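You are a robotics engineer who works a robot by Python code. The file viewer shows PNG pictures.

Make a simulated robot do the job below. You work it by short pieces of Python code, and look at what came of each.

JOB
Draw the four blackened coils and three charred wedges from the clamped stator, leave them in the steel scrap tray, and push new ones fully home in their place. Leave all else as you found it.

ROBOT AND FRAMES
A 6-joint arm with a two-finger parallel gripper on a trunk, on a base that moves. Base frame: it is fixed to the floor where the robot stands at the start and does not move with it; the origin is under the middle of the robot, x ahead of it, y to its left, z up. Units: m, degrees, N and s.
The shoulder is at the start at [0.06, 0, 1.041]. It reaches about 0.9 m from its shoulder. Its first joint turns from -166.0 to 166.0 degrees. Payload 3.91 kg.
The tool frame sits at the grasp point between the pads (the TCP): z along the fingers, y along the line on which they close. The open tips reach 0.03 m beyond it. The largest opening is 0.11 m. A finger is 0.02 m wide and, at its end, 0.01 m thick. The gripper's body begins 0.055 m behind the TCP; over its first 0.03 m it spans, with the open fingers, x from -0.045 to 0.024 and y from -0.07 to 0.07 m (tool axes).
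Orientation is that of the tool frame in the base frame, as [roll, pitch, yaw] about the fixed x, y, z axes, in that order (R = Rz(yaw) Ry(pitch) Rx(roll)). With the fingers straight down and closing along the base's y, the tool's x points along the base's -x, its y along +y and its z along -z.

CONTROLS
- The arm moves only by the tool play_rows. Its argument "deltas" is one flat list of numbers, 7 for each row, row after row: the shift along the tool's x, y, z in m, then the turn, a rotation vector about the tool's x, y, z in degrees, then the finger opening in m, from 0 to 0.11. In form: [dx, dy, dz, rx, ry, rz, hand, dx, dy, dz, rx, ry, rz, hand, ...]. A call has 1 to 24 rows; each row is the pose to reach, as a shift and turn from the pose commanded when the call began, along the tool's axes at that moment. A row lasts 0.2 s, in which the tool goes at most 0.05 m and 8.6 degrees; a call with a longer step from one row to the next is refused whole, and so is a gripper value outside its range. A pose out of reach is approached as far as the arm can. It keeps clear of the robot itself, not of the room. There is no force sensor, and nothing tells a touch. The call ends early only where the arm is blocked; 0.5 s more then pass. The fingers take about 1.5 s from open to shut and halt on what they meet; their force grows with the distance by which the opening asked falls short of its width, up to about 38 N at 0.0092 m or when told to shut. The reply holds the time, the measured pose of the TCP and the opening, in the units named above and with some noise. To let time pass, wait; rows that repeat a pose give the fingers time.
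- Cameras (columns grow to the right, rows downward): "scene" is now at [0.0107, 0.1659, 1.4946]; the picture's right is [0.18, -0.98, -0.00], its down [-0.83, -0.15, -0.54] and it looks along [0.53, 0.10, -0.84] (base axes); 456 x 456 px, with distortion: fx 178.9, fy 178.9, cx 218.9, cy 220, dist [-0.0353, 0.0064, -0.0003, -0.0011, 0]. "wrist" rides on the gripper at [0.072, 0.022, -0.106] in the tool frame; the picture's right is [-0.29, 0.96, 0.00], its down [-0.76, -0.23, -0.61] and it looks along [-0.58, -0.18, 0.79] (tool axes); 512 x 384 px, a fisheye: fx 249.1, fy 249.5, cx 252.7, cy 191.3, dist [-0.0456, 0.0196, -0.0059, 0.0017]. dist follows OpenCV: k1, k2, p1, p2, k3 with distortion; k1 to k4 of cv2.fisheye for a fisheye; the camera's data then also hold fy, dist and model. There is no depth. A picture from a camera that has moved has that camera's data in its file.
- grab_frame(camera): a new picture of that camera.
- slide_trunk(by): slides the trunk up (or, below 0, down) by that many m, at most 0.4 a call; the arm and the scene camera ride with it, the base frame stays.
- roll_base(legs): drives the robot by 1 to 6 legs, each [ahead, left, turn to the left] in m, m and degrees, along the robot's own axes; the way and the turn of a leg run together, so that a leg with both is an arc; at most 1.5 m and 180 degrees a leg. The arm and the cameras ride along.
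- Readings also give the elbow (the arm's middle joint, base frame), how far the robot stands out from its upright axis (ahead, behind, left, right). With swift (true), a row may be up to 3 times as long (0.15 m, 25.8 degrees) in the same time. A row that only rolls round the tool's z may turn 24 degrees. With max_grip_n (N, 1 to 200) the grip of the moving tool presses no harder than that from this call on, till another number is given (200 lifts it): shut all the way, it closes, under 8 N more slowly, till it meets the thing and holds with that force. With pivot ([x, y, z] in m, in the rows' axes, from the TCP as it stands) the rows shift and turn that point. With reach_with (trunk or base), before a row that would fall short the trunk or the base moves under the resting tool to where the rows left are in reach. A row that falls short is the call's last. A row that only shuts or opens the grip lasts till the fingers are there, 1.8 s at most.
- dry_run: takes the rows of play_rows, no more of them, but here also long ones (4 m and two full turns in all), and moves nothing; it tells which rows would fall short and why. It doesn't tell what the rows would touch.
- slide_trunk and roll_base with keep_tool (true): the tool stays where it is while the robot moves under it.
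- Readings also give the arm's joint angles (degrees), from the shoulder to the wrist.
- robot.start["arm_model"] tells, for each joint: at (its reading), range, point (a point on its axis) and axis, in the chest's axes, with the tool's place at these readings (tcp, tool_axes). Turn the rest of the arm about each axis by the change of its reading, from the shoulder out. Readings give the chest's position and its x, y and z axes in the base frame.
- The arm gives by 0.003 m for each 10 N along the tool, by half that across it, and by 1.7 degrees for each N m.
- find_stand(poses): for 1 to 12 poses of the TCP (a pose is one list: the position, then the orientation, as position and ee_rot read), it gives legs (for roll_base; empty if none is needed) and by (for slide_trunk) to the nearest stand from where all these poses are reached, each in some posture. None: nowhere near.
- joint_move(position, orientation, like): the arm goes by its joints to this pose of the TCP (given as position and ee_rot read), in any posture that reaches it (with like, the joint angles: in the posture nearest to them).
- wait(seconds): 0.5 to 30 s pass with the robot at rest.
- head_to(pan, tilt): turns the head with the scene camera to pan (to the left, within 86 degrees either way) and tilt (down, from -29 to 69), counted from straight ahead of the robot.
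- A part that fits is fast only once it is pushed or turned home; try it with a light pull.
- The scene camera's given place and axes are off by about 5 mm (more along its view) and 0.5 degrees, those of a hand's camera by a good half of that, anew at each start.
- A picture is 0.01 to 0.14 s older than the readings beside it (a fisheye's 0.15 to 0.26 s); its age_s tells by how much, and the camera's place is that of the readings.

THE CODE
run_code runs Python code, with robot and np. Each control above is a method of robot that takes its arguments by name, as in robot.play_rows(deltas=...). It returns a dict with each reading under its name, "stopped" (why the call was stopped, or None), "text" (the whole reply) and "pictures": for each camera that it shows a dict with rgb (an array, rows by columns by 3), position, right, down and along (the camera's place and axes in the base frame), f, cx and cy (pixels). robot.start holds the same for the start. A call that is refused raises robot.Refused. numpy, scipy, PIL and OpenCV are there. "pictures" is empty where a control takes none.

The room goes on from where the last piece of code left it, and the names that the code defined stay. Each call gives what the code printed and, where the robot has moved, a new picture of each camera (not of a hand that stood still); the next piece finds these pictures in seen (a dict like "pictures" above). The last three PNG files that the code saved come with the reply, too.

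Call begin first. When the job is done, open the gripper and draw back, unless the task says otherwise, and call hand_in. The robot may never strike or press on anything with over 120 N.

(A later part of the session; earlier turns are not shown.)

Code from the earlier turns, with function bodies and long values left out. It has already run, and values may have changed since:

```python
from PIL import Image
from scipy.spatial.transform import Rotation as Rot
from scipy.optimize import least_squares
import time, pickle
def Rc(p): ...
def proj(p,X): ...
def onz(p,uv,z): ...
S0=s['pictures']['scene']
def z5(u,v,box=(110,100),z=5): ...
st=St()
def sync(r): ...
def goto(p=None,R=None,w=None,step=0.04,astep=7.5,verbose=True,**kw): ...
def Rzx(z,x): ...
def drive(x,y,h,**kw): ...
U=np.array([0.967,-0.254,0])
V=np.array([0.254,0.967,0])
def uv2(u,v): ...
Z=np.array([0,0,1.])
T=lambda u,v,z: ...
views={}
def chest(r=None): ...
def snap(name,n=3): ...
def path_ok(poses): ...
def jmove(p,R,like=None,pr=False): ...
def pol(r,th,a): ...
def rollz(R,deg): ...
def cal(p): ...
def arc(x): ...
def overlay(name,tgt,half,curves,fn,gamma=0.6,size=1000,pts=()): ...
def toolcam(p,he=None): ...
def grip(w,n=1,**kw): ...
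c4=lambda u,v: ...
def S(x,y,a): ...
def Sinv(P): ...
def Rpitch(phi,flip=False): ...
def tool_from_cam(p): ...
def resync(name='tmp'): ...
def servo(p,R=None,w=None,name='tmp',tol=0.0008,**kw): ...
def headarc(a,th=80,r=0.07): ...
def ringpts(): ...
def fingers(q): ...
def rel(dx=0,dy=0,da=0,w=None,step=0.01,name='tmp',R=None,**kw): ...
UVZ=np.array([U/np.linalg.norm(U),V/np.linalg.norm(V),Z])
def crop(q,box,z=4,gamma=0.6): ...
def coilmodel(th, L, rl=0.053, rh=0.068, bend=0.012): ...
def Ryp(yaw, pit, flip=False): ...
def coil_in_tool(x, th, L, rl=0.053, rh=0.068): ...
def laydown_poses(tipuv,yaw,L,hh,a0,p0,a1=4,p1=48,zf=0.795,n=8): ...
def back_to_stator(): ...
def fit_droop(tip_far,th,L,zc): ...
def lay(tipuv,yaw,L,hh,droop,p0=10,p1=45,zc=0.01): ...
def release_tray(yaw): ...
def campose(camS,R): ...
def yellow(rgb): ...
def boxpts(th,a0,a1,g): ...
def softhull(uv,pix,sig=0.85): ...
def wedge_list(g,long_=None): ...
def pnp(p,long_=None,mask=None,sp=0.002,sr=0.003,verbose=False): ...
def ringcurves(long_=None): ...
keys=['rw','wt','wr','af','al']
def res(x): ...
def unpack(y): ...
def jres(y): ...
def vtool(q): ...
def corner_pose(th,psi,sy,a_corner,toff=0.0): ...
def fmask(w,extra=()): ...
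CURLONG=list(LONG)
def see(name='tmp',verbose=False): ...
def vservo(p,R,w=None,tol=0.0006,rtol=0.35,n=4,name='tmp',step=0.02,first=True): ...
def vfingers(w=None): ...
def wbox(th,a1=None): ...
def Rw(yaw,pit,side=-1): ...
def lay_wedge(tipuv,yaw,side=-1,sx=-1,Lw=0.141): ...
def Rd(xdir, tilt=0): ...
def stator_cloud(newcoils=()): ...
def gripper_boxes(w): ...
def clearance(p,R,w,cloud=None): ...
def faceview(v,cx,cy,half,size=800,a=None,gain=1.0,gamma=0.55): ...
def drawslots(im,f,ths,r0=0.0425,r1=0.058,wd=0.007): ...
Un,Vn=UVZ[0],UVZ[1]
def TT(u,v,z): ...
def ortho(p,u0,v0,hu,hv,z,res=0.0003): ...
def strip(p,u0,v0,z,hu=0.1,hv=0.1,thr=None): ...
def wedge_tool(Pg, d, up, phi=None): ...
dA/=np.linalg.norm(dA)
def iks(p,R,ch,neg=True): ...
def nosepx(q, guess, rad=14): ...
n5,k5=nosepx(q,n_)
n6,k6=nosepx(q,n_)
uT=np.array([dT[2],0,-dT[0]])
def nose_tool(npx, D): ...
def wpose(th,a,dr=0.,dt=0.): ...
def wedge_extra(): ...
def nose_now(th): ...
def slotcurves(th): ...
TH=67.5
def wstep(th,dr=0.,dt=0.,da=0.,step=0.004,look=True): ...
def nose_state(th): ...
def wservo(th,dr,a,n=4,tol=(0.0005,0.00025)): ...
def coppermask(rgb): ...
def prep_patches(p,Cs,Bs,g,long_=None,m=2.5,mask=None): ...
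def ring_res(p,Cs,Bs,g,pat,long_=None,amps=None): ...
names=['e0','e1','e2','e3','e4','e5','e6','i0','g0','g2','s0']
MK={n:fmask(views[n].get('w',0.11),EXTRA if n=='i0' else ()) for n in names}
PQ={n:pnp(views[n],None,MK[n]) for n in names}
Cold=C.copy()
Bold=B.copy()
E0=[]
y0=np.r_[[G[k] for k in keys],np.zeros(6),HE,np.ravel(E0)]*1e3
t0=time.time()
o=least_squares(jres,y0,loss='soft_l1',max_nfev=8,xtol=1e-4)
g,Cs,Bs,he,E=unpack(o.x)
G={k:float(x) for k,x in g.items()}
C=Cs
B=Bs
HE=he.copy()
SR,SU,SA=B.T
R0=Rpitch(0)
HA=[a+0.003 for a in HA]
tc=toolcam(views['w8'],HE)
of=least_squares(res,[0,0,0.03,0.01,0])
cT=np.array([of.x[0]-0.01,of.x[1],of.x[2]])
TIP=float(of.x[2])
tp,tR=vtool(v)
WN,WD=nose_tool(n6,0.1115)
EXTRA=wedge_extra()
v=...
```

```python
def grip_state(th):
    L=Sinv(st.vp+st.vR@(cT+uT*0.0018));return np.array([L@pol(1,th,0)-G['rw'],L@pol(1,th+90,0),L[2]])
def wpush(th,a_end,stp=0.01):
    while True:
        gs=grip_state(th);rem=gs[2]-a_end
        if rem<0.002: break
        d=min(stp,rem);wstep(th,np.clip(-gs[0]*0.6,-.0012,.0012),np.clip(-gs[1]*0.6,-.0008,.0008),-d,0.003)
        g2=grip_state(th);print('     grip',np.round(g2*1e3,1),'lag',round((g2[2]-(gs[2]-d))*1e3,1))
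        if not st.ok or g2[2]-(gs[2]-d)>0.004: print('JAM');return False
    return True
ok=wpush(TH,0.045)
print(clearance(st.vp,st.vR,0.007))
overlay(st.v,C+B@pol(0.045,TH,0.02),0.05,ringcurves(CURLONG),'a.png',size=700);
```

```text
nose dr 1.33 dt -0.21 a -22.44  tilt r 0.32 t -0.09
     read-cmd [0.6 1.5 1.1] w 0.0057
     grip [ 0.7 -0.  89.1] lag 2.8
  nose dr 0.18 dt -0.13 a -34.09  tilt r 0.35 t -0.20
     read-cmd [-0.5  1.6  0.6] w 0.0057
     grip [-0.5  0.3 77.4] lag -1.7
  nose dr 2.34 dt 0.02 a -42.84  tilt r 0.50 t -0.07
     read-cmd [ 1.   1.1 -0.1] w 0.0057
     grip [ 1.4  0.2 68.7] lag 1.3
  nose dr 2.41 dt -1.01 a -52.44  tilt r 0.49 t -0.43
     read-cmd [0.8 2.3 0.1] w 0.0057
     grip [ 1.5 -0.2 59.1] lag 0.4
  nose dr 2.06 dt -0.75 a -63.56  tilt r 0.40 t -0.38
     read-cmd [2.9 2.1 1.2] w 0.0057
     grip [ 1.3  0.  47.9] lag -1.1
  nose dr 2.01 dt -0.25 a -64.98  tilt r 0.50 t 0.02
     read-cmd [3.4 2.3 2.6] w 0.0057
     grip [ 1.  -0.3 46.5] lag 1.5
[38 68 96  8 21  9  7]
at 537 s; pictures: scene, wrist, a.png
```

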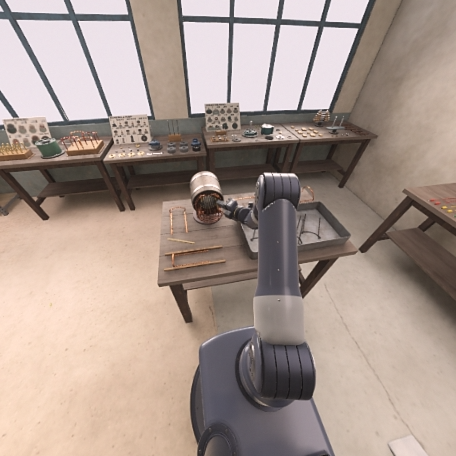

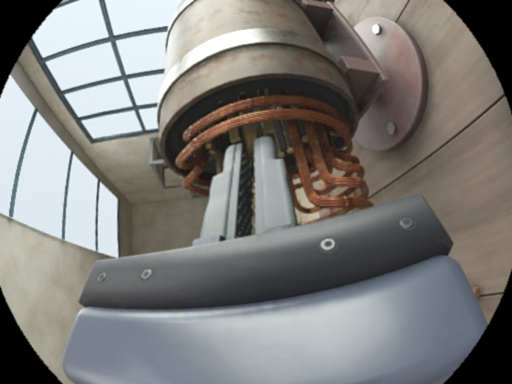

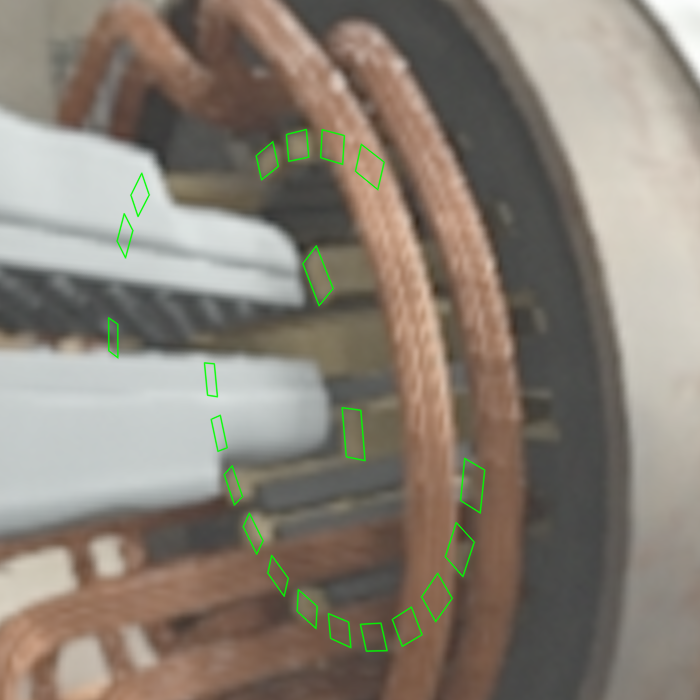

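```python
grip(0.013,2);EXTRA=[]
goto(st.p-st.R[:,2]*0.035,step=0.006,verbose=False);goto(st.p+SA*0.08,step=0.02,verbose=False)
def ppose(th,a,dr=0.,dt=0.):
    er=B@pol(1,th,0);et=B@pol(1,th+90,0);R=Rzx(-SA,-er)
    return C+er*(G['rw']+dr)+et*dt+SA*a-R@np.array([0,0.0005,TIP]),R
p_,R_=ppose(TH,0.125,0,-0.002)
print(clearance(*ppose(TH,0.02,0,-0.002),0.0))
if path_ok([(p_+SA*0.02,R_),(p_,R_),ppose(TH,0.02)]):
    goto(p_+SA*0.02,R_,w=0.0,verbose=False)
    EXTRA=[];v=see();EXTRA=[(proj(v,np.array([C+B@pol(G['rw'],TH,a) for a in(0.03,0.06,0.095)])),12)]
    st.off=st.p-st.vp;st.offR=st.R@st.vR.T;v=vservo(p_,R_,n=2,tol=0.001)
    overlay(v,C+B@pol(0.035,TH,0.035),0.06,ringcurves(CURLONG)+wbox(TH,0.0465+0.0445),'a.png',size=900);
```

```text
width 0.0127
[13 43 49 -1  7 -3 12]
[ -3.2  61.2   0.  107.4   3.5 -79.5  67.4]
[ -3.   61.6   0.  103.8   3.4 -76.3  67.3]
[ -2.2  66.7   0.   82.9   2.8 -60.6  66.7]
min |j5| 60.6
  vs err [-0.57  0.36  1.43] [ 0.09 -0.4   0.33]
  vs err [ 0.34 -0.41 -0.61] [ 0.17  0.26 -0.19]
at 548 s; pictures: scene, wrist, a.png
```

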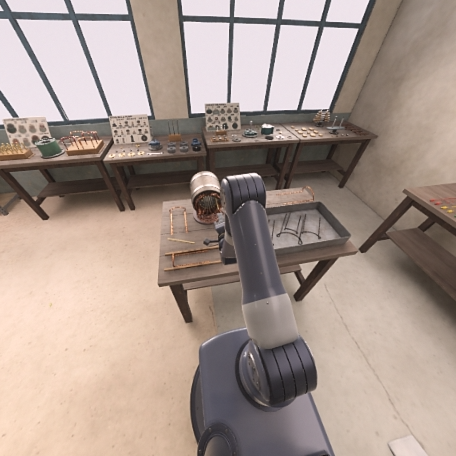

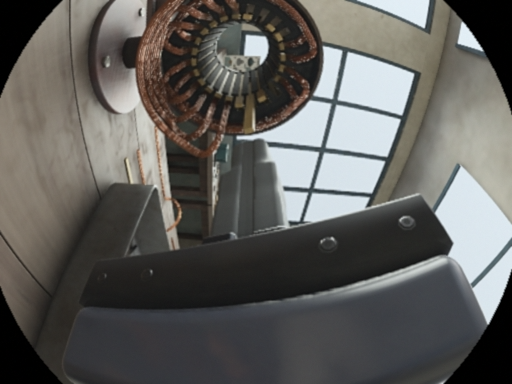

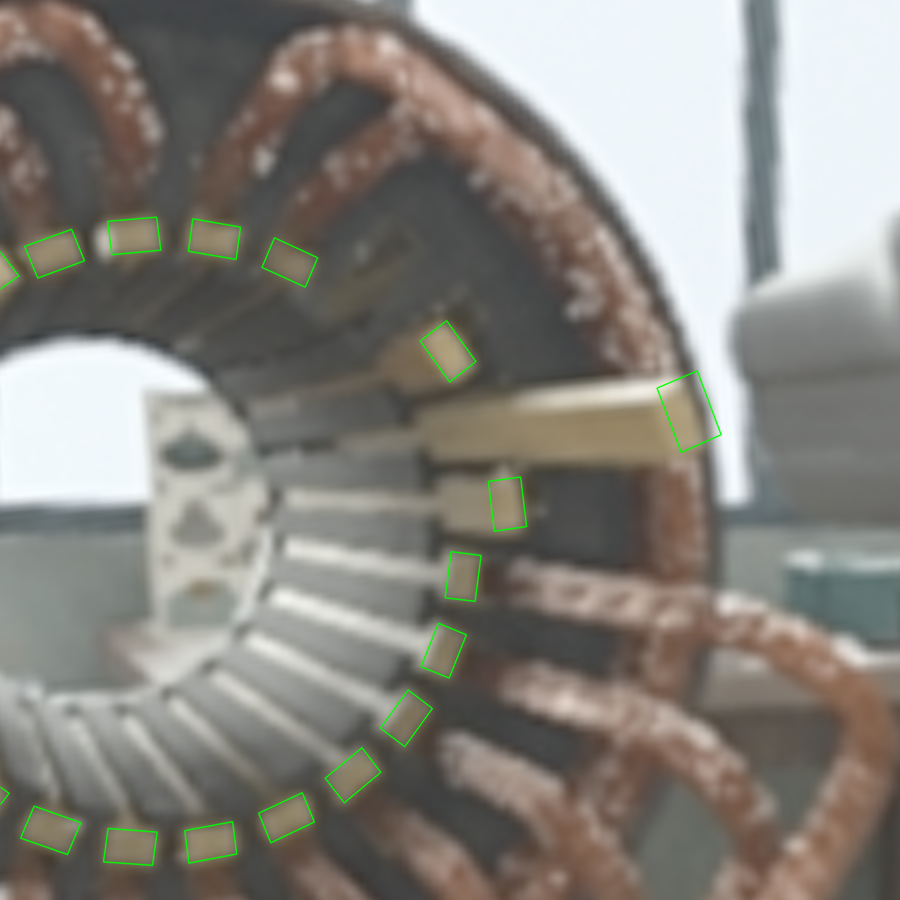

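```python
def tip_state(th):
    L=Sinv(st.vp+st.vR@np.array([0,0.0005,TIP]));return np.array([L@pol(1,th,0)-G['rw'],L@pol(1,th+90,0),L[2]])
def ppush(th,a_list,dt=-0.001,dr=0.0):
    acmd=tip_state(th)[2]
    for a in a_list:
        ts=tip_state(th)
        goto(st.p+B@(pol(1,th,0)*np.clip((dr-ts[0])*0.5,-.001,.001)+pol(1,th+90,0)*np.clip((dt-ts[1])*0.5,-.001,.001))+SA*(a-acmd),step=0.003,verbose=False);acmd=a
        v=see();ts=tip_state(th);print('cmd a %.1f'%(a*1e3),'tip',np.round(ts*1e3,1),'lag %.1f'%((ts[2]-a)*1e3),'read-cmd',np.round(B.T@(v['rp']-st.p)*1e3,1))
        if not st.ok or ts[2]-a>0.006: print('resist');break
EXTRA=[(proj(tc,np.array([[0,0,TIP+t] for t in(0,0.03,0.06)])),11)]
goto(st.p-SA*0.025,step=0.008,verbose=False);see()
ppush(TH,[0.085,0.07,0.055,0.04,0.03,0.024,0.021,0.018])
overlay(st.v,C+B@pol(0.04,TH,0.015),0.04,ringcurves(CURLONG),'a.png',size=700);
```

```text
cmd a 85.0 tip [ 0.2 -2.8 86.6] lag 1.6 read-cmd [0.1 2.3 2.5]
cmd a 70.0 tip [ 0.4 -2.4 72. ] lag 2.0 read-cmd [-0.1  4.5  1.3]
cmd a 55.0 tip [ 0.4 -0.8 54.2] lag -0.8 read-cmd [ 0.3  2.  -0.7]
cmd a 40.0 tip [ 1.2 -0.4 40.5] lag 0.5 read-cmd [1.9 1.9 0.5]
cmd a 30.0 tip [ 1.2 -0.9 29.3] lag -0.7 read-cmd [ 2.9  1.8 -0.7]
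cmd a 24.0 tip [-0.6 -0.5 23.5] lag -0.5 read-cmd [ 0.4  2.8 -0.2]
cmd a 21.0 tip [-0.5 -0.9 22.7] lag 1.7 read-cmd [1.1 2.2 2.1]
cmd a 18.0 tip [-0.5 -0.9 22.6] lag 4.6 read-cmd [0.9 2.1 5. ]
at 564 s; pictures: scene, wrist, a.png
```

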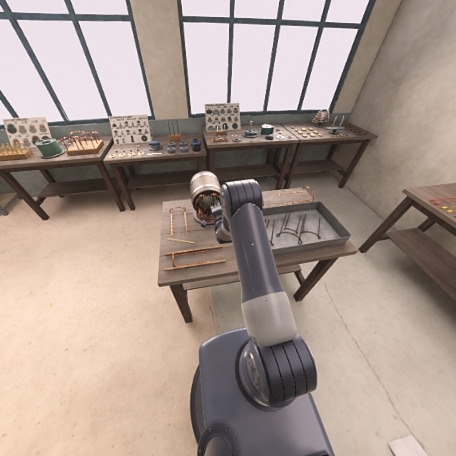

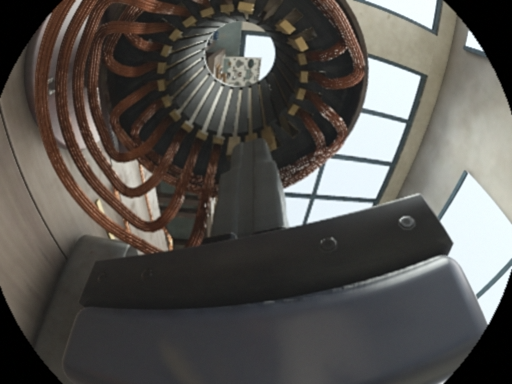

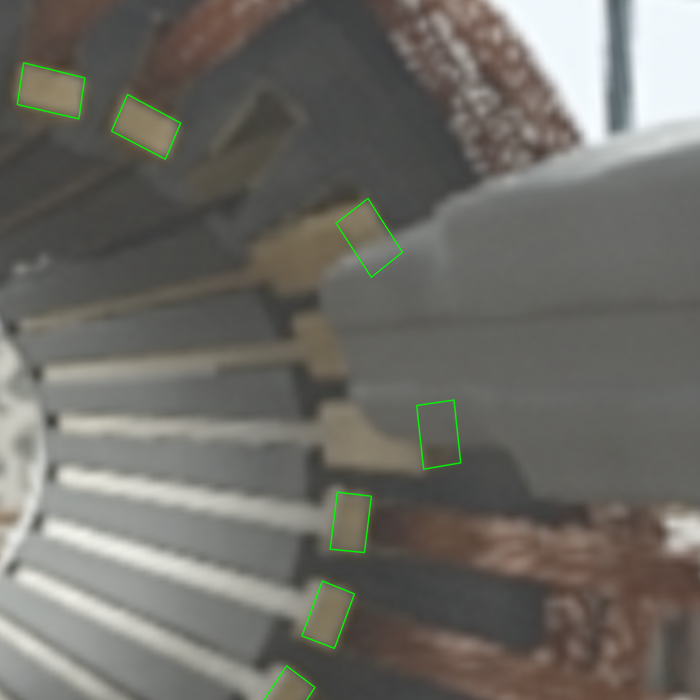

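```python
goto(st.p+SA*0.05,step=0.01,verbose=False);EXTRA=[]
Rb=Rot.from_rotvec(SU*np.radians(-10)).as_matrix()@R0
print(clearance(S(-0.03,0.04,0.09),Rb,0.0))
goto(S(-0.03,0.04,0.09),Rb,step=0.02,verbose=False)
CURLONG=sorted(CURLONG+[67.5]);v=see('h1',True)
overlay(v,S(0.035,0.022,0.012),0.035,ringcurves(CURLONG),'a.png',size=700);
```

```text
[53 81 97 36 30 36 47]
pnp [-0.11 -0.3   0.99 -1.98  0.69  8.75] rms 0.41 [(-22, 15, 7), (-7, 17, 8), (7, 18, 6), (112, 15, 10), (127, 16, 10), (142, 19, 10), (157, 19, 13), (172, 18, 9), (187, 18, 9), (262, 14, 3), (-82, 24, 4), (-52, 26, 4), (-37, 27, 6)]
at 567 s; pictures: scene, wrist, a.png
```

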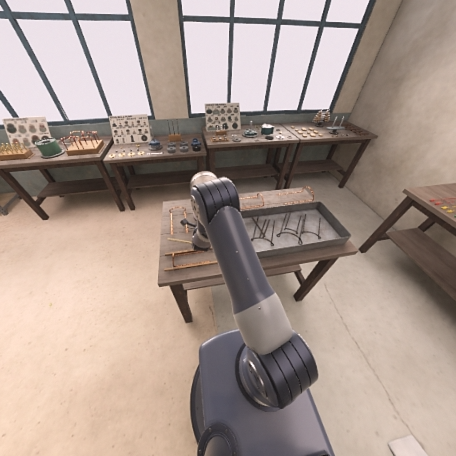

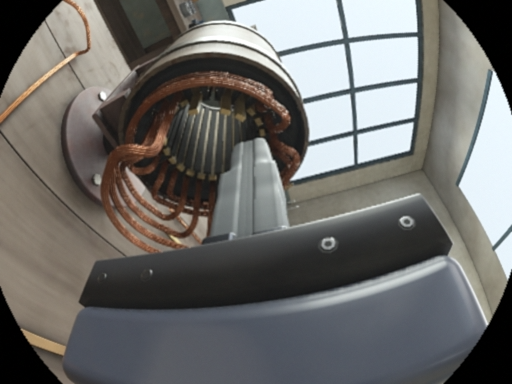

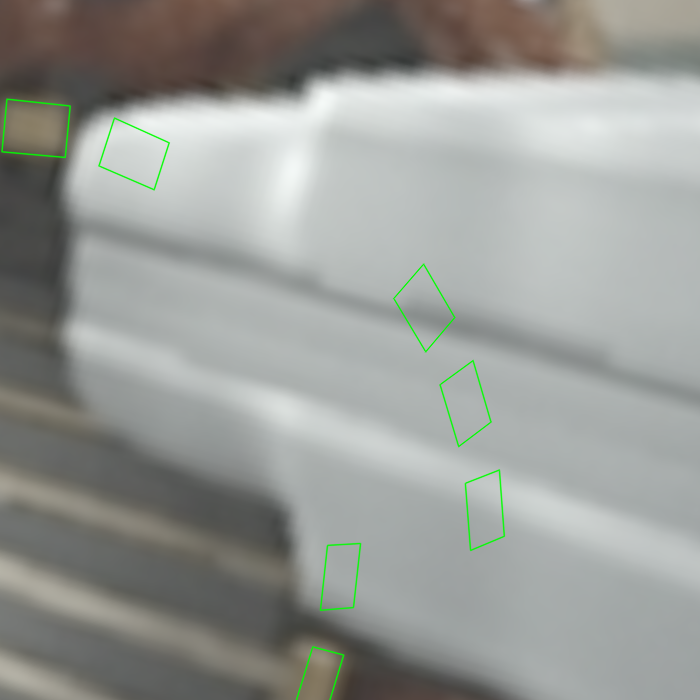

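```python
grip(0.06,2);v=see('h1',True)
overlay(v,S(0.035,0.022,0.012),0.035,ringcurves(CURLONG),'a.png',size=700);
```

```text
width 0.0599
pnp [-0.42  0.03  0.47  1.08  1.7   2.13] rms 0.41 [(-22, 14, 6), (-7, 17, 12), (7, 17, 9), (22, 19, 9), (97, 14, 10), (172, 15, 4), (187, 18, 10), (262, 15, 7), (-82, 22, 4), (-52, 26, 3), (-37, 30, 6), (52, 31, 11), (67, 24, 12), (82, 25, 14)]
at 569 s; pictures: scene, wrist, a.png
```

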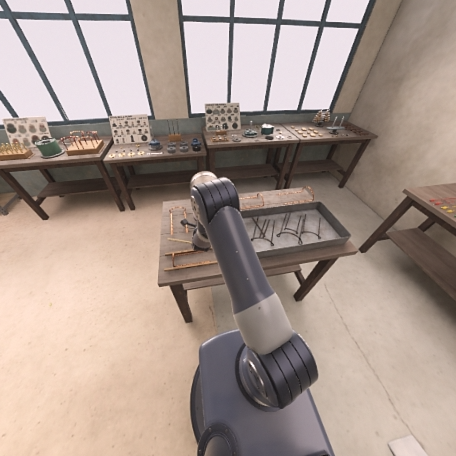

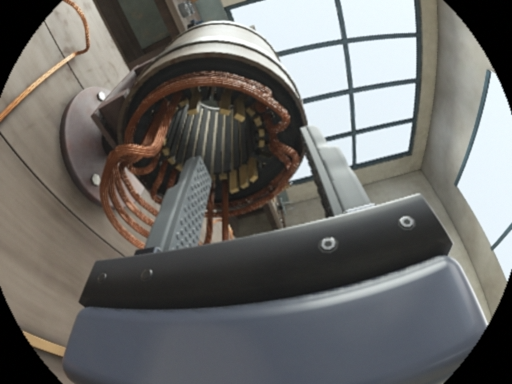

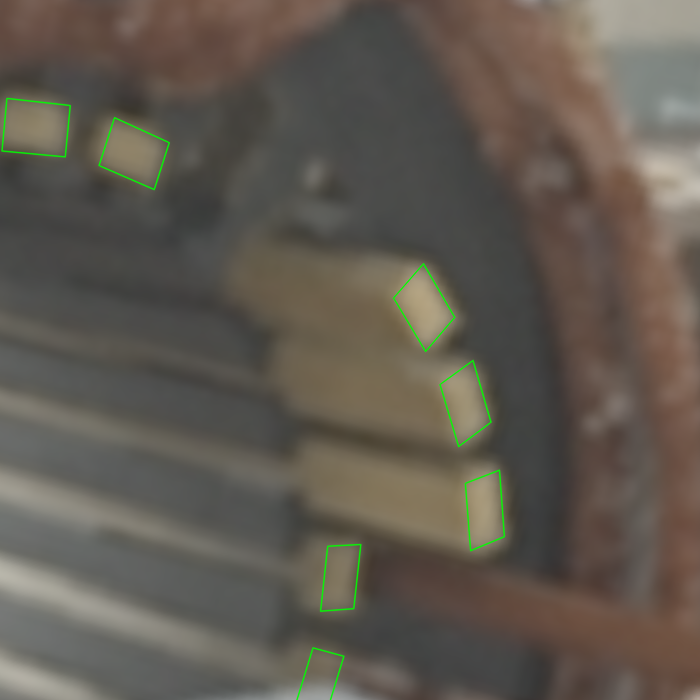

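```python
goto(T(0.97,0.28,1.06),rollz(R0,-90),w=0.022,verbose=False)
r=jmove(T(0.98,0.28,1.06),Rd(U),[0,20,0,110,0,60,0],True)
r=drive(*uv2(1.35,0.25),165);r=robot.slide_trunk(by=-0.08,keep_tool=True);sync(r);resync()
print([UVZ@onz(S0,z5(*x),0.788) for x in((485,373),(610,410))])
dB=0.368*Un+0.93*Vn;dB/=np.linalg.norm(dB);mB=TT(0.7825,0.068,0.786)
RB=Rd(-dB);pB=mB+Z*TIP
P_=[(T(0.88,0.08,1.0),Rd(U-V)),(pB+Z*0.06,RB),(pB,RB),(T(0.90,0.15,0.93),Rd(U-V)),(TT(0.83,0.33,0.812),Rd(-dA))]
print(clearance(pB,RB,0.022),clearance(TT(0.83,0.33,0.812),Rd(-dA),0.02))
if path_ok(P_):
    goto(*P_[0],verbose=False);goto(pB+Z*0.04,RB,step=0.025);q=snap('k7');v=cal(q);tp,tR=vtool(v)
    print(UVZ@(tp+tR@[0,0,TIP]))
    im,Ug,Vg=ortho(v,0.78,0.05,0.06,0.09,0.788,0.0003);im=np.clip(im,0,255).astype(np.uint8)
    print(strip(v,0.775,0.04,0.788,0.05,0.06))
```

```text
[-1.6 25.2  0.  90.5  0.6 64.4  0.8] [[0.969, 0.277, 1.06], [0.933, 0.275, 1.022], [0.913, 0.273, 0.996], [0.909, 0.272, 0.985], [0.92, 0.272, 0.991], [0.945, 0.275, 1.016], [0.98, 0.28, 1.059]]
t=575.7 pos=[1.019  0.022  1.0617] rot=[-179.9    0.1  -14.5] w=0.0220 j=[-1.8, 25.1, 0.0, 90.5, 0.6, 64.3, 0.9] stop=None err [0.2 0.2 1.7]
t=577.0 pos=[ 0.901  -0.0038  1.0602] rot=[180.    0.1 -14.5] w=0.0220 j=[-1.7, 24.9, 0.0, 90.7, 0.6, 64.2, 0.9] stop=None [  1.3682  -0.1064 164.6   ]
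[array([0.6231, 0.5491, 0.788 ]), array([0.6304, 0.3996, 0.788 ])]
[ 48  36 113 153 119 140 101] [  6   3  99 120  82 104  59]
[-21.1  26.7   0.   85.    0.6  68.2  65.5]
[-18.7  50.3   0.   70.5   0.6  59.1 129.6]
[-18.8  56.3   0.   71.2   0.7  52.3 129.6]
[-12.7  27.7   0.   97.8   0.7  54.3  57. ]
[11.1 49.5  0.  86.5  0.8 44.1 -2.2]
min |j5| 44.1
t=583.6 pos=[ 0.7718 -0.135   0.8511] rot=[ 180.    -0.2 -126.4] w=0.0220 j=[-18.8, 52.0, 0.0, 70.9, 0.8, 56.8, 129.7] stop=None err [-2.3 -2.   0.1]
[0.7806 0.0649 0.8247]
{'rear': array([ 0.7525, -0.0064]), 'nose': array([0.7948, 0.1004]), 'd': array([0.3681, 0.9298]), 'L': np.float64(0.11476165492328577), 'w': np.float64(0.007685493909874223), 'ends': (344, 283)}
at 584 s; pictures: scene, wrist
```

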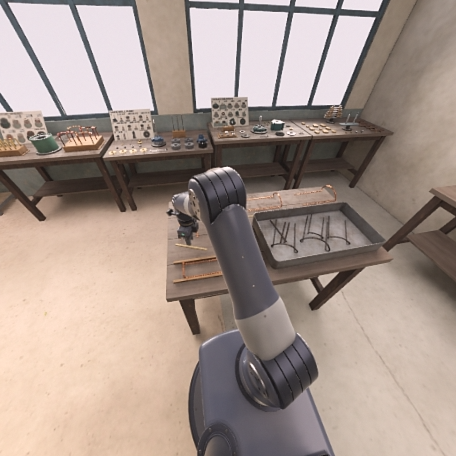

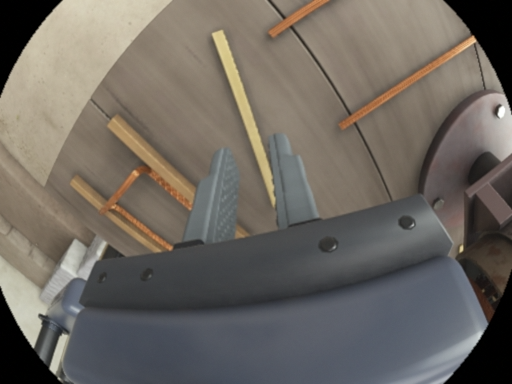

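```python
tip=tp+tR@[0,0,TIP];mid=TT(0.7525,-0.0064,0.7855)+dB*0.078;print(UVZ@(mid-tip))
goto(st.p+(mid-tip)+Z*0.008,step=0.01,verbose=False);goto(st.p-Z*0.008,step=0.003,verbose=False);q=snap('k7');tp,tR=vtool(cal(q));print(UVZ@(tp+tR@[0,0,TIP]))
grip(0.0,2);zpick=st.p[2];zread=q['rp'][2]
dA2=-0.985*Un+0.172*Vn;dA2/=np.linalg.norm(dA2)
def put_wedge(zpick,zread):
    Pp=TT(0.868,0.322,zpick);print(clearance(Pp,Rd(-dA2),0.02))
    goto(Pp+Z*0.10,Rd(-dA2),step=0.03,verbose=False);goto(Pp+Z*0.01,step=0.015,verbose=False)
    q=snap('tmp');dz=q['rp'][2]-(zread+0.01);print('dz',dz,'w',q['w'])
    goto(st.p-Z*(0.01+dz-0.0005),step=0.003,verbose=False);grip(0.02,2);goto(st.p+Z*0.09+Un*0.01,step=0.015,verbose=False);q=snap('k8');return q
if st.last['width']>0.004:
    goto(st.p+Z*0.05,step=0.01,verbose=False);goto(T(0.90,0.12,0.92),Rd(U-V),step=0.03,verbose=False)
    q=put_wedge(zpick,zread);print(strip(cal(q),0.87,0.32,0.788,0.09,0.04))
```

```text
[ 0.0006  0.0013 -0.0392]
[0.7835 0.0666 0.7852]
width 0.0061
[ 44  41 137 138 108 124  91]
dz -0.00029999999999996696 w 0.0061
width 0.0201
{'rear': array([0.946 , 0.3056]), 'nose': array([0.8347, 0.326 ]), 'd': array([-0.9836,  0.1803]), 'L': np.float64(0.1131529207196233), 'w': np.float64(0.007238787958726999), 'ends': (112, 340)}
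at 599 s; pictures: scene, wrist
```

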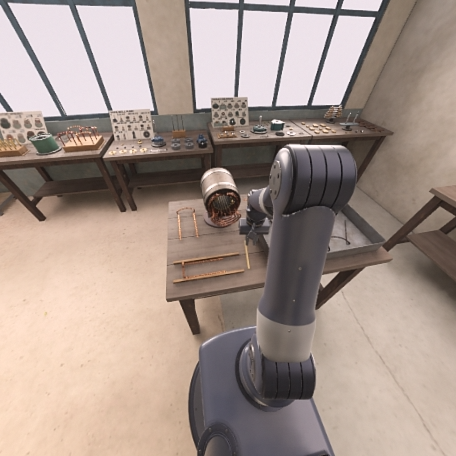

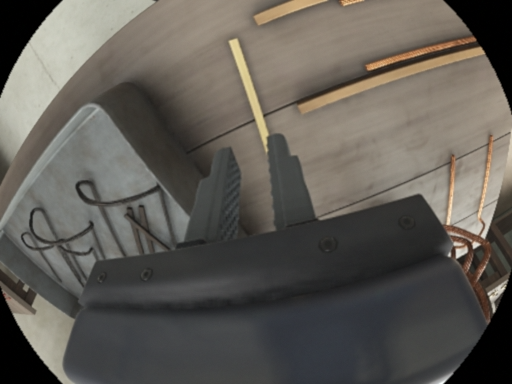

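```python
def pick_slant(rear,d2):
    d=d2[0]*Un+d2[1]*Vn;d/=np.linalg.norm(d);Pg=TT(rear[0],rear[1],0.7845)+d*0.044
    goto(T(0.96,0.30,1.06),Rd(U),w=0.02,verbose=False)
    r=drive(*uv2(1.47,0.50),165);r=robot.slide_trunk(by=1.097-chest()[0][2]);sync(r);resync()
    goto(T(1.0,0.45,1.08),Rd(U),verbose=False)
    jmove(T(0.98,0.42,1.04),rollz(Ryp(0,10),30),[0,30,0,130,0,-70,120],True)
    pA,RA=wedge_tool(Pg,d,Z)
    P_=[(pA+Z*0.10,RA),(pA+Z*0.015,RA)]
    assert path_ok(P_+[(pA,RA)])
    for x in P_: goto(*x,step=0.02,verbose=False)
    q=snap('k3');v=cal(q);tp,tR=vtool(v);cn=tp+tR@cT
    n_,k_=nosepx(q,(238,60));Nw=onz(v,n_,0.789);print('nose',UVZ@Nw,n_,'corner',UVZ@cn)
    lat=np.cross(Z,d);e=lat*((Nw-cn)@lat)+d*((Nw-cn)@d-0.110)+Z*(0.7848-cn[2]);print('move',UVZ@e)
    assert np.linalg.norm(e)<0.025
    goto(st.p+e+Z*0.004,step=0.005,verbose=False);q=snap('k4');tp,tR=vtool(cal(q));cn=tp+tR@cT;print(UVZ@cn,nosepx(q,(234,54))[0])
    goto(st.p-Z*(0.004+0.5*(cn[2]-0.7888)),step=0.003,verbose=False);q=snap('k4');tp,tR=vtool(cal(q));print(UVZ@(tp+tR@cT),nosepx(q,(234,54))[0])
    grip(0.0,2);q=snap('k5');n5,k5=nosepx(q,(233,52));v=cal(q);tp,tR=vtool(v);print('closed',n5,k5,UVZ@(tp+tR@cT),UVZ@onz(v,n5,0.789))
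    goto(st.p+Z*0.03,step=0.006,verbose=False);q=snap('k6');n6,k6=nosepx(q,n5);print('lifted',n6,k6,q['w']);return n6
n6b=pick_slant((0.946,0.3056),(-0.9836,0.1803))
```

```text
t=603.4 pos=[1.1803 0.2604 1.0637] rot=[180.   -0.2 -14.5] w=0.0201 j=[8.8, 7.7, 0.0, 97.6, 0.0, 74.9, -9.2] stop=None [  1.5418   0.1147 165.2   ]
[-19.8  35.2   0.  131.1  21.2 -67.1 115. ] [[0.998, 0.448, 1.078], [0.969, 0.42, 1.035], [0.95, 0.399, 1.008], [0.94, 0.389, 0.996], [0.941, 0.391, 0.997], [0.954, 0.403, 1.012], [0.98, 0.42, 1.04]]
t=610.7 pos=[1.0539 0.1575 1.0408] rot=[ 101.7  -29.4 -110.6] w=0.0201 j=[-19.7, 35.2, 0.0, 131.0, 21.1, -66.9, 115.0] stop=None err [-0.4  0.3  0.8]
[-34.3  52.4   0.  101.8  64.4 -39.6 151.4]
[-34.3  66.    0.   97.1  55.8 -44.1 163. ]
[-34.3  68.4   0.   96.   54.8 -44.8 164.4]
min |j5| 39.6
nose [0.7953 0.3345 0.789 ] [238.1133  63.875 ] corner [0.9013 0.3154 0.7996]
move [ 0.0021 -0.0007 -0.0148]
[0.9033 0.3142 0.7892] [235.1678  54.375 ]
[0.9046 0.3135 0.7845] [233.1417  50.625 ]
width 0.0058
closed [233.0808  49.875 ] 0.1969630457338937 [0.9047 0.3145 0.784 ] [0.7961 0.3347 0.789 ]
lifted [233.1269  49.625 ] 0.1961848511453429 0.0058
at 622 s; pictures: scene, wrist
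```

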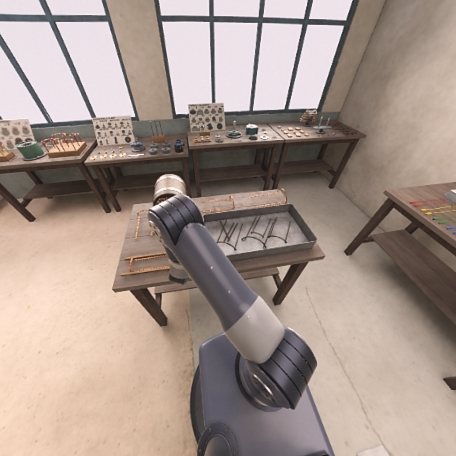

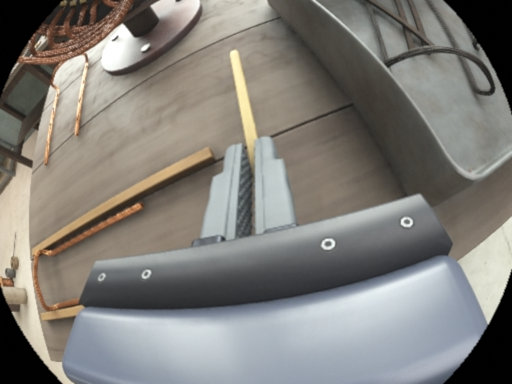

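```python
def approach_wedge(th,n6,D,bv,mid):
    global WN,WD,EXTRA,TH
    TH=th;WN,WD=nose_tool(n6,D);print(WN,WD,(WN-cT)@uT);EXTRA=wedge_extra()
    goto(st.p+Z*0.10+Un*0.03,step=0.02,verbose=False)
    goto(T(1.02,0.45,1.03),Ryp(0,10),step=0.025,verbose=False)
    r=drive(*uv2(1.46,bv),165);r=robot.slide_trunk(by=0.04,keep_tool=True);sync(r);resync()
    p_,R_=wpose(TH,0.04,0.001)
    P_=[(T(1.02,0.26,1.05),rollz(R0,mid)),(p_+SA*0.10,R_),(p_,R_)]
    assert path_ok(P_+[wpose(TH,-0.07)])
    goto(*P_[0],verbose=False);goto(*P_[1],verbose=False);goto(p_+SA*0.06,R_,verbose=False);st.off[:]=0;st.offR=np.eye(3)
    q=snap('tmp');print(nosepx(q,n6),n6)
    v=vservo(p_+SA*0.05,R_,n=2,tol=0.001);v=vservo(p_,R_,tol=0.001,n=2);nose_now(TH)
    s_=nose_state(TH);wstep(TH,0.001-s_[0],-s_[1],0.012-s_[2],0.008)
    wservo(TH,0.0012,0.001)
    overlay(st.v,S(0.005*np.sign(th),0.01,0.005),0.055,ringcurves(CURLONG)+slotcurves(TH),'a.png',size=900,pts=[st.vp+st.vR@WN])
approach_wedge(37.5,n6b,0.1128,0.22,-90)
```

```text
[0.0566 0.0007 0.1159] [0.579  0.0021 0.8154] 0.0025436468685130836
t=629.1 pos=[ 1.0286 -0.1045  1.0299] rot=[ 100.1    0.3 -104.1] w=0.0058 j=[-12.3, 36.8, 0.0, 139.4, 12.3, -76.2, 89.6] stop=None [  1.4706  -0.1621 165.7   ]
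[  16.3   54.1    0.   136.4  -15.4 -101.    -2.1]
[  26.8   44.3    0.   115.8  -59.5  -52.1 -117.4]
[  20.8   49.8    0.    98.2  -62.4  -43.9 -104.9]
[ 16.6  58.9   0.   75.3 -73.3 -36.1 -86.6]
min |j5| 36.1
(array([235.1814,  49.875 ]), np.float64(0.08349616097317779)) [233.1269  49.625 ]
  vs err [-1.61  1.77 -0.03] [-0.13  0.1   0.01]
  vs err [-0.56 -0.98 -0.06] [-0.2   0.05 -0.02]
  vs err [ 0.84 -1.18 -0.03] [-0.22  0.04  0.25]
  vs err [ 0.51 -0.02  0.22] [0.4  0.15 0.17]
  nose dr 0.20 dt 0.32 a 39.87  tilt r -0.23 t 0.36
  nose dr 0.11 dt -0.26 a 9.54  tilt r -0.13 t 0.25
     read-cmd [ 1.9  0.7 -0.8] w 0.0058
  nose dr 0.96 dt 1.23 a 1.66  tilt r -0.25 t 0.43
     read-cmd [ 2.9  0.9 -0.8] w 0.0058
  nose dr 0.75 dt 0.79 a 1.04  tilt r -0.20 t 0.32
     read-cmd [ 3.2  0.1 -0.7] w 0.0058
  nose dr 1.87 dt -0.82 a 1.51  tilt r -0.14 t 0.18
     read-cmd [ 1.8  0.9 -1.7] w 0.0058
  nose dr 0.82 dt -0.65 a 0.85  tilt r -0.17 t 0.24
     read-cmd [ 1.3  1.7 -0.7] w 0.0058
at 651 s; pictures: scene, wrist, a.png
```

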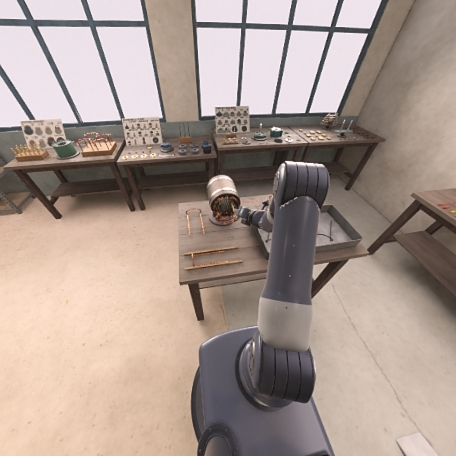

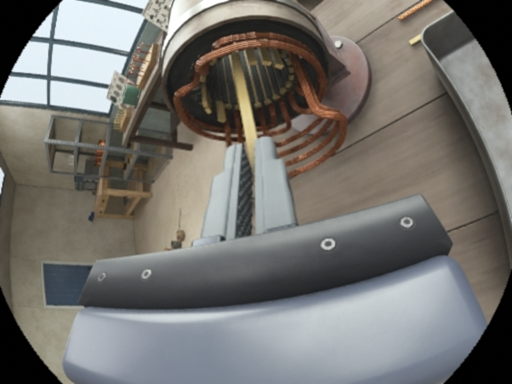

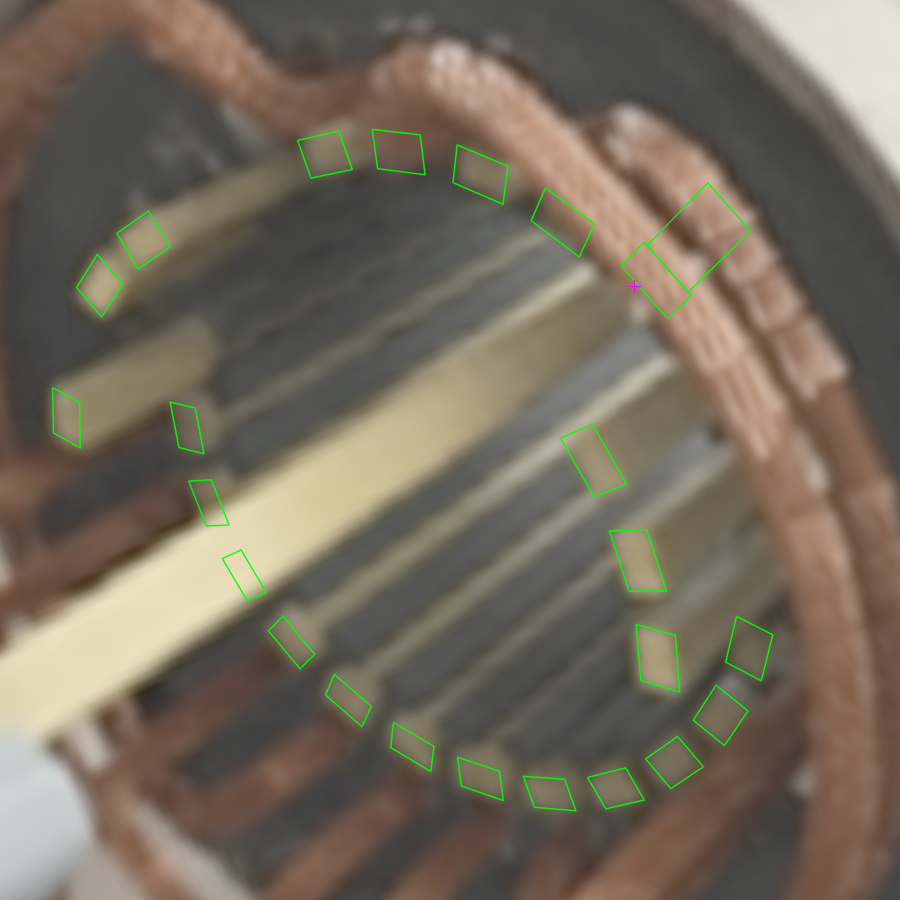

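```python
def enter_wedge(th):
    a0=nose_state(th)[2]
    for i in range(4):
        s_=nose_state(th);wstep(th,np.clip(0.5*(0.0006-s_[0]),-.0006,.0006),np.clip(-0.6*s_[1],-.0006,.0006),-0.004,0.002)
    lag=nose_state(th)[2]-(a0-0.016);print('lag',lag);return lag<0.0035
if enter_wedge(TH): ok=wpush(TH,0.049)
print(clearance(st.vp,st.vR,0.013))
```

```text
nose dr 0.38 dt 0.35 a -2.30  tilt r -0.14 t 0.17
     read-cmd [ 1.7  1.1 -0.8] w 0.0058
  nose dr 0.33 dt 0.20 a -2.47  tilt r -0.50 t 0.32
     read-cmd [1.5 1.7 3.6] w 0.0058
  nose dr -0.62 dt 1.19 a -2.49  tilt r -1.07 t 0.35
     read-cmd [4.3 0.8 8. ] w 0.0058
  nose dr -0.25 dt 0.36 a -4.82  tilt r -1.18 t 0.28
     read-cmd [3.4 0.9 9.1] w 0.0058
lag 0.010329146945600916
[103 133 147  63  73  44  52]
at 656 s; pictures: scene, wrist
```

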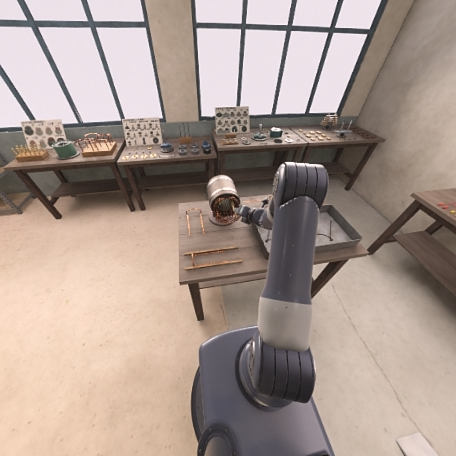

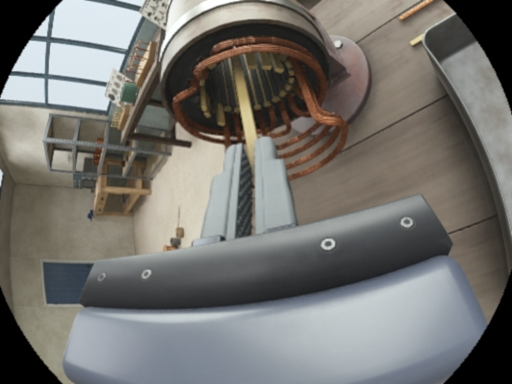

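```python
wstep(TH,0,0,-0.0+0.030,0.004)
q=snap('k9',4)
Image.fromarray(np.hstack([crop(views[k],(205,35,275,145),7,0.7) for k in('k6','k9')])).save('a.png')
print(nosepx(q,n6b),n6b)
```

```text
nose dr 1.99 dt -2.01 a 15.39  tilt r -0.15 t 0.17
     read-cmd [ 0.   1.8 -0.7] w 0.0058
(array([235.5106,  56.375 ]), np.float64(0.22044855934232616)) [233.1269  49.625 ]
at 659 s; pictures: scene, wrist, a.png
```

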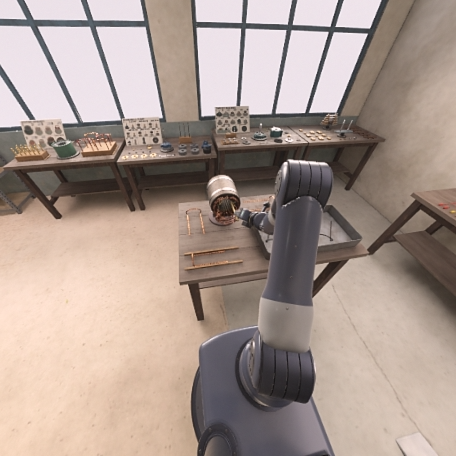

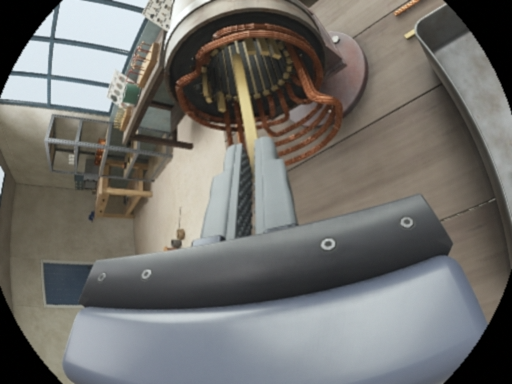

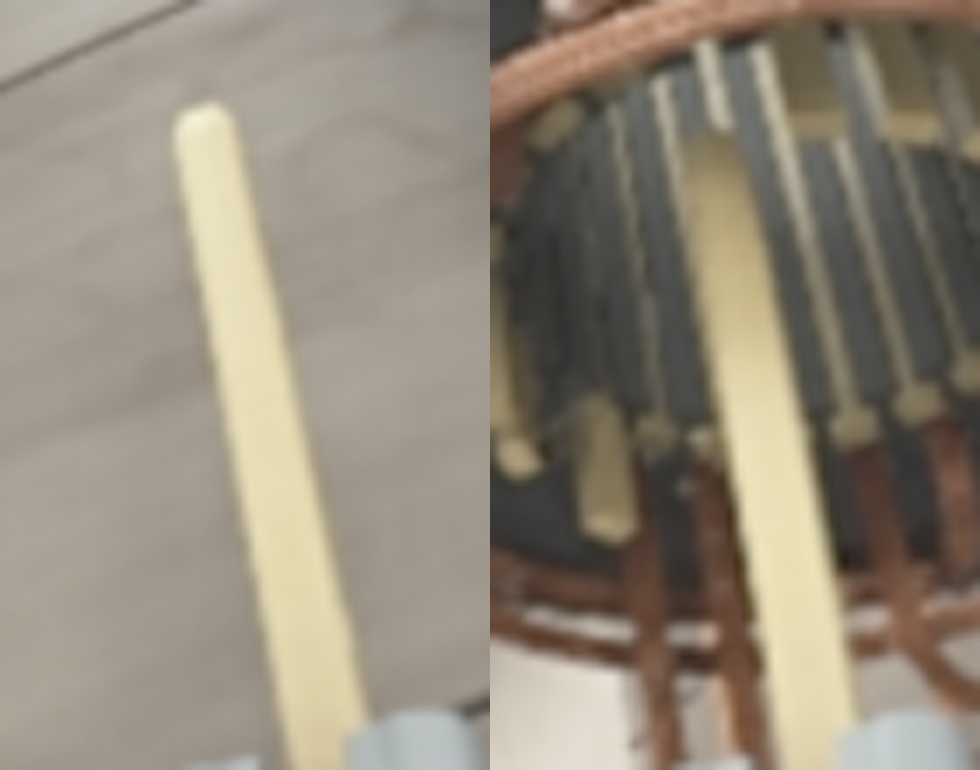

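```python
wstep(TH,0,0,0.035,0.01,False);wstep(TH,0.05,0,0,0.015,False);q=snap('k9',4);n7,k7=nosepx(q,(235,53));print(n7,k7)
Image.fromarray(crop(q,(205,35,275,145),5,0.7)).save('b.png')
WN,WD=nose_tool(n7,0.1128);print(WN,WD,(WN-cT)@uT);EXTRA=wedge_extra()
wstep(TH,-0.05,0,0,0.015)
p_,R_=wpose(TH,0.03,0.0015);st.off=st.p-st.vp;st.offR=st.R@st.vR.T;v=vservo(p_,R_,tol=0.001,n=2);nose_now(TH)
s_=nose_state(TH);wstep(TH,0.0015-s_[0],-s_[1],0.008-s_[2],0.008)
wservo(TH,0.0018,0.000,n=5,tol=(0.0006,0.0004))
```

```text
[236.4365  53.125 ] 0.16236331710431637
[0.0524 0.0021 0.1189] [0.5411 0.0148 0.8408] -0.0026062661836689094
  nose dr -4.40 dt 0.00 a 51.28  tilt r -2.76 t 0.91
     read-cmd [-0.3  1.1  1.1] w 0.0058
  vs err [-0.65 -0.85  0.86] [-0.04  0.11 -0.27]
  vs err [-0.32 -0.47  0.49] [ 0.13 -0.03 -0.26]
  nose dr 1.80 dt 0.19 a 29.56  tilt r -0.12 t 0.06
  nose dr 2.75 dt 0.45 a 8.42  tilt r -0.05 t -0.04
     read-cmd [ 2.5  1.8 -0.3] w 0.0058
  nose dr 1.24 dt 0.56 a -0.56  tilt r -0.02 t -0.01
     read-cmd [ 1.9  0.9 -0.4] w 0.0058
  nose dr 1.32 dt 0.03 a 0.57  tilt r 0.11 t -0.03
     read-cmd [ 2.8  1.4 -0.8] w 0.0058
  nose dr 1.01 dt -0.35 a -0.23  tilt r -0.03 t 0.08
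     read-cmd [ 2.2  1.3 -0.7] w 0.0058
at 671 s; pictures: scene, wrist, b.png
```

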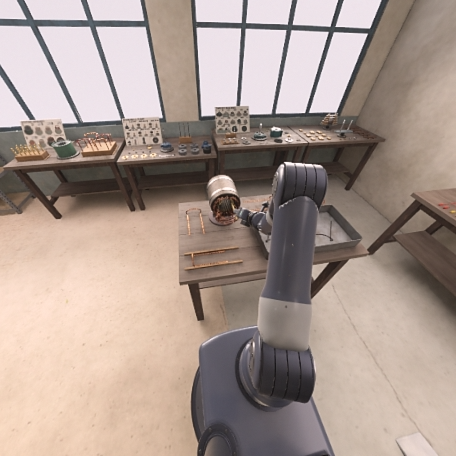

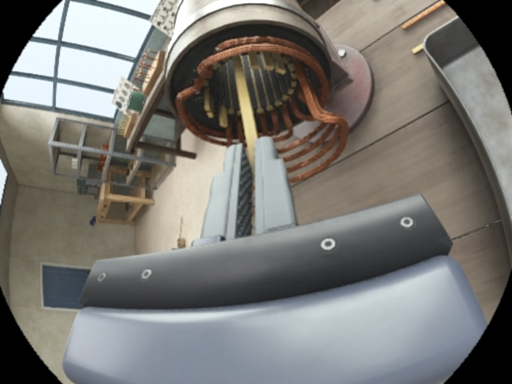

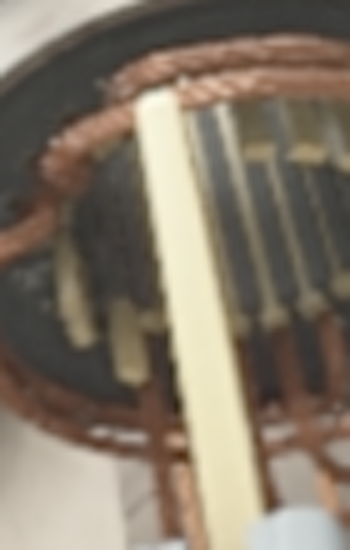

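```python
def enter_wedge(th,drt=0.0013,n=6):
    a0=nose_state(th)[2]
    for i in range(n):
        s_=nose_state(th);wstep(th,np.clip(0.5*((drt if i<3 else 0.0003)-s_[0]),-.0006,.0006),np.clip(-0.6*s_[1],-.0006,.0006),-0.0025,0.0025)
        lag=nose_state(th)[2]-(a0-0.0025*(i+1));print('  lag %.1f'%(lag*1e3))
        if lag>0.0028: wstep(th,0,0,lag+0.002);return False
    return True
ok=enter_wedge(TH)
overlay(st.v,C+B@pol(0.04,TH,0.01),0.035,ringcurves(CURLONG)+slotcurves(TH),'a.png',size=700,pts=[st.vp+st.vR@WN]);
```

```text
nose dr 1.17 dt -1.12 a -2.75  tilt r 0.01 t -0.04
     read-cmd [1.  0.4 0.1] w 0.0058
  lag -0.0
  nose dr 2.07 dt -0.43 a -4.11  tilt r 0.05 t 0.02
     read-cmd [0.8 1.7 1. ] w 0.0058
  lag 1.1
  nose dr 0.92 dt 0.25 a -4.26  tilt r -0.34 t 0.08
     read-cmd [1.9 2.2 4. ] w 0.0058
  lag 3.5
  nose dr 2.01 dt 0.33 a -2.29  tilt r -0.22 t 0.15
     read-cmd [2.5 1.2 0.1] w 0.0058
at 676 s; pictures: scene, wrist, a.png
```

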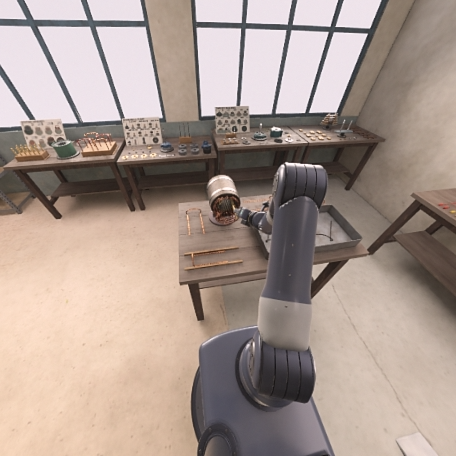

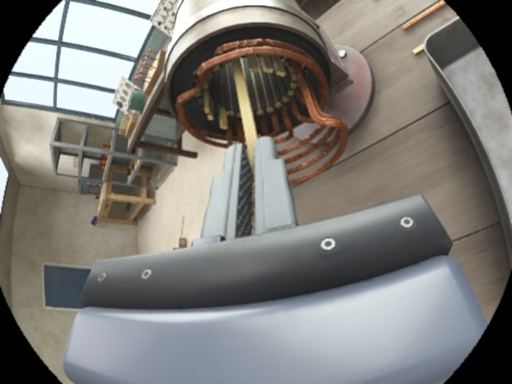

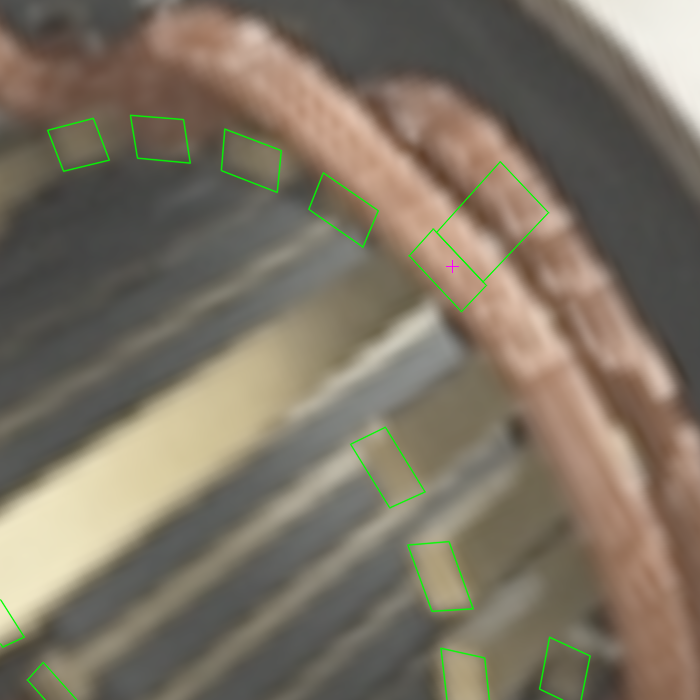

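```python
LOG=[]
def peck(th,dr,dt,a_pre=-0.002):
    for i in range(4):
        e=np.array([dr,dt,a_pre])-nose_state(th)
        if np.hypot(e[0]+0.6*e[2]*-1*0,e[1])<0.0005 and abs(e[2])<0.001: break
        wstep(th,*(e*np.array([0.8,0.8,0.8])))
    a0=nose_state(th)[2];d=a0+0.0068
    wstep(th,0,0,-d,0.0025);s1=nose_state(th)
    if s1[2]<-0.0054:
        wstep(th,0,0,-0.003,0.003);s2=nose_state(th)
        if s2[2]<-0.0075: LOG.append((th,s1,True));return True
        d+=0.003
    LOG.append((th,s1,False));wstep(th,0,0,d);return False
for dr,dt in((0,0),(-0.0008,0),(0,0.0008)):
    print('peck',dr,dt);ok=peck(TH,dr,dt)
    if ok: break
print(ok)
```

```text
peck 0 0
  nose dr 0.56 dt -0.46 a -1.69  tilt r -0.09 t 0.08
     read-cmd [2.5 1.5 0.2] w 0.0058
  nose dr 0.36 dt 0.55 a -1.92  tilt r -0.16 t 0.07
     read-cmd [3.1 3.  0.3] w 0.0058
  nose dr 0.09 dt -0.72 a -1.59  tilt r -0.21 t 0.13
     read-cmd [ 2.6  1.5 -0.2] w 0.0058
  nose dr 0.07 dt -0.06 a -1.47  tilt r -0.10 t 0.04
     read-cmd [ 0.6  1.5 -1.3] w 0.0058
  nose dr -1.49 dt 0.41 a -8.15  tilt r -0.09 t 0.07
     read-cmd [ 1.1  2.5 -0.3] w 0.0058
  nose dr -0.49 dt 0.93 a -10.95  tilt r 0.05 t 0.15
     read-cmd [2.7 1.9 0. ] w 0.0058
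True
at 682 s; pictures: scene, wrist
```

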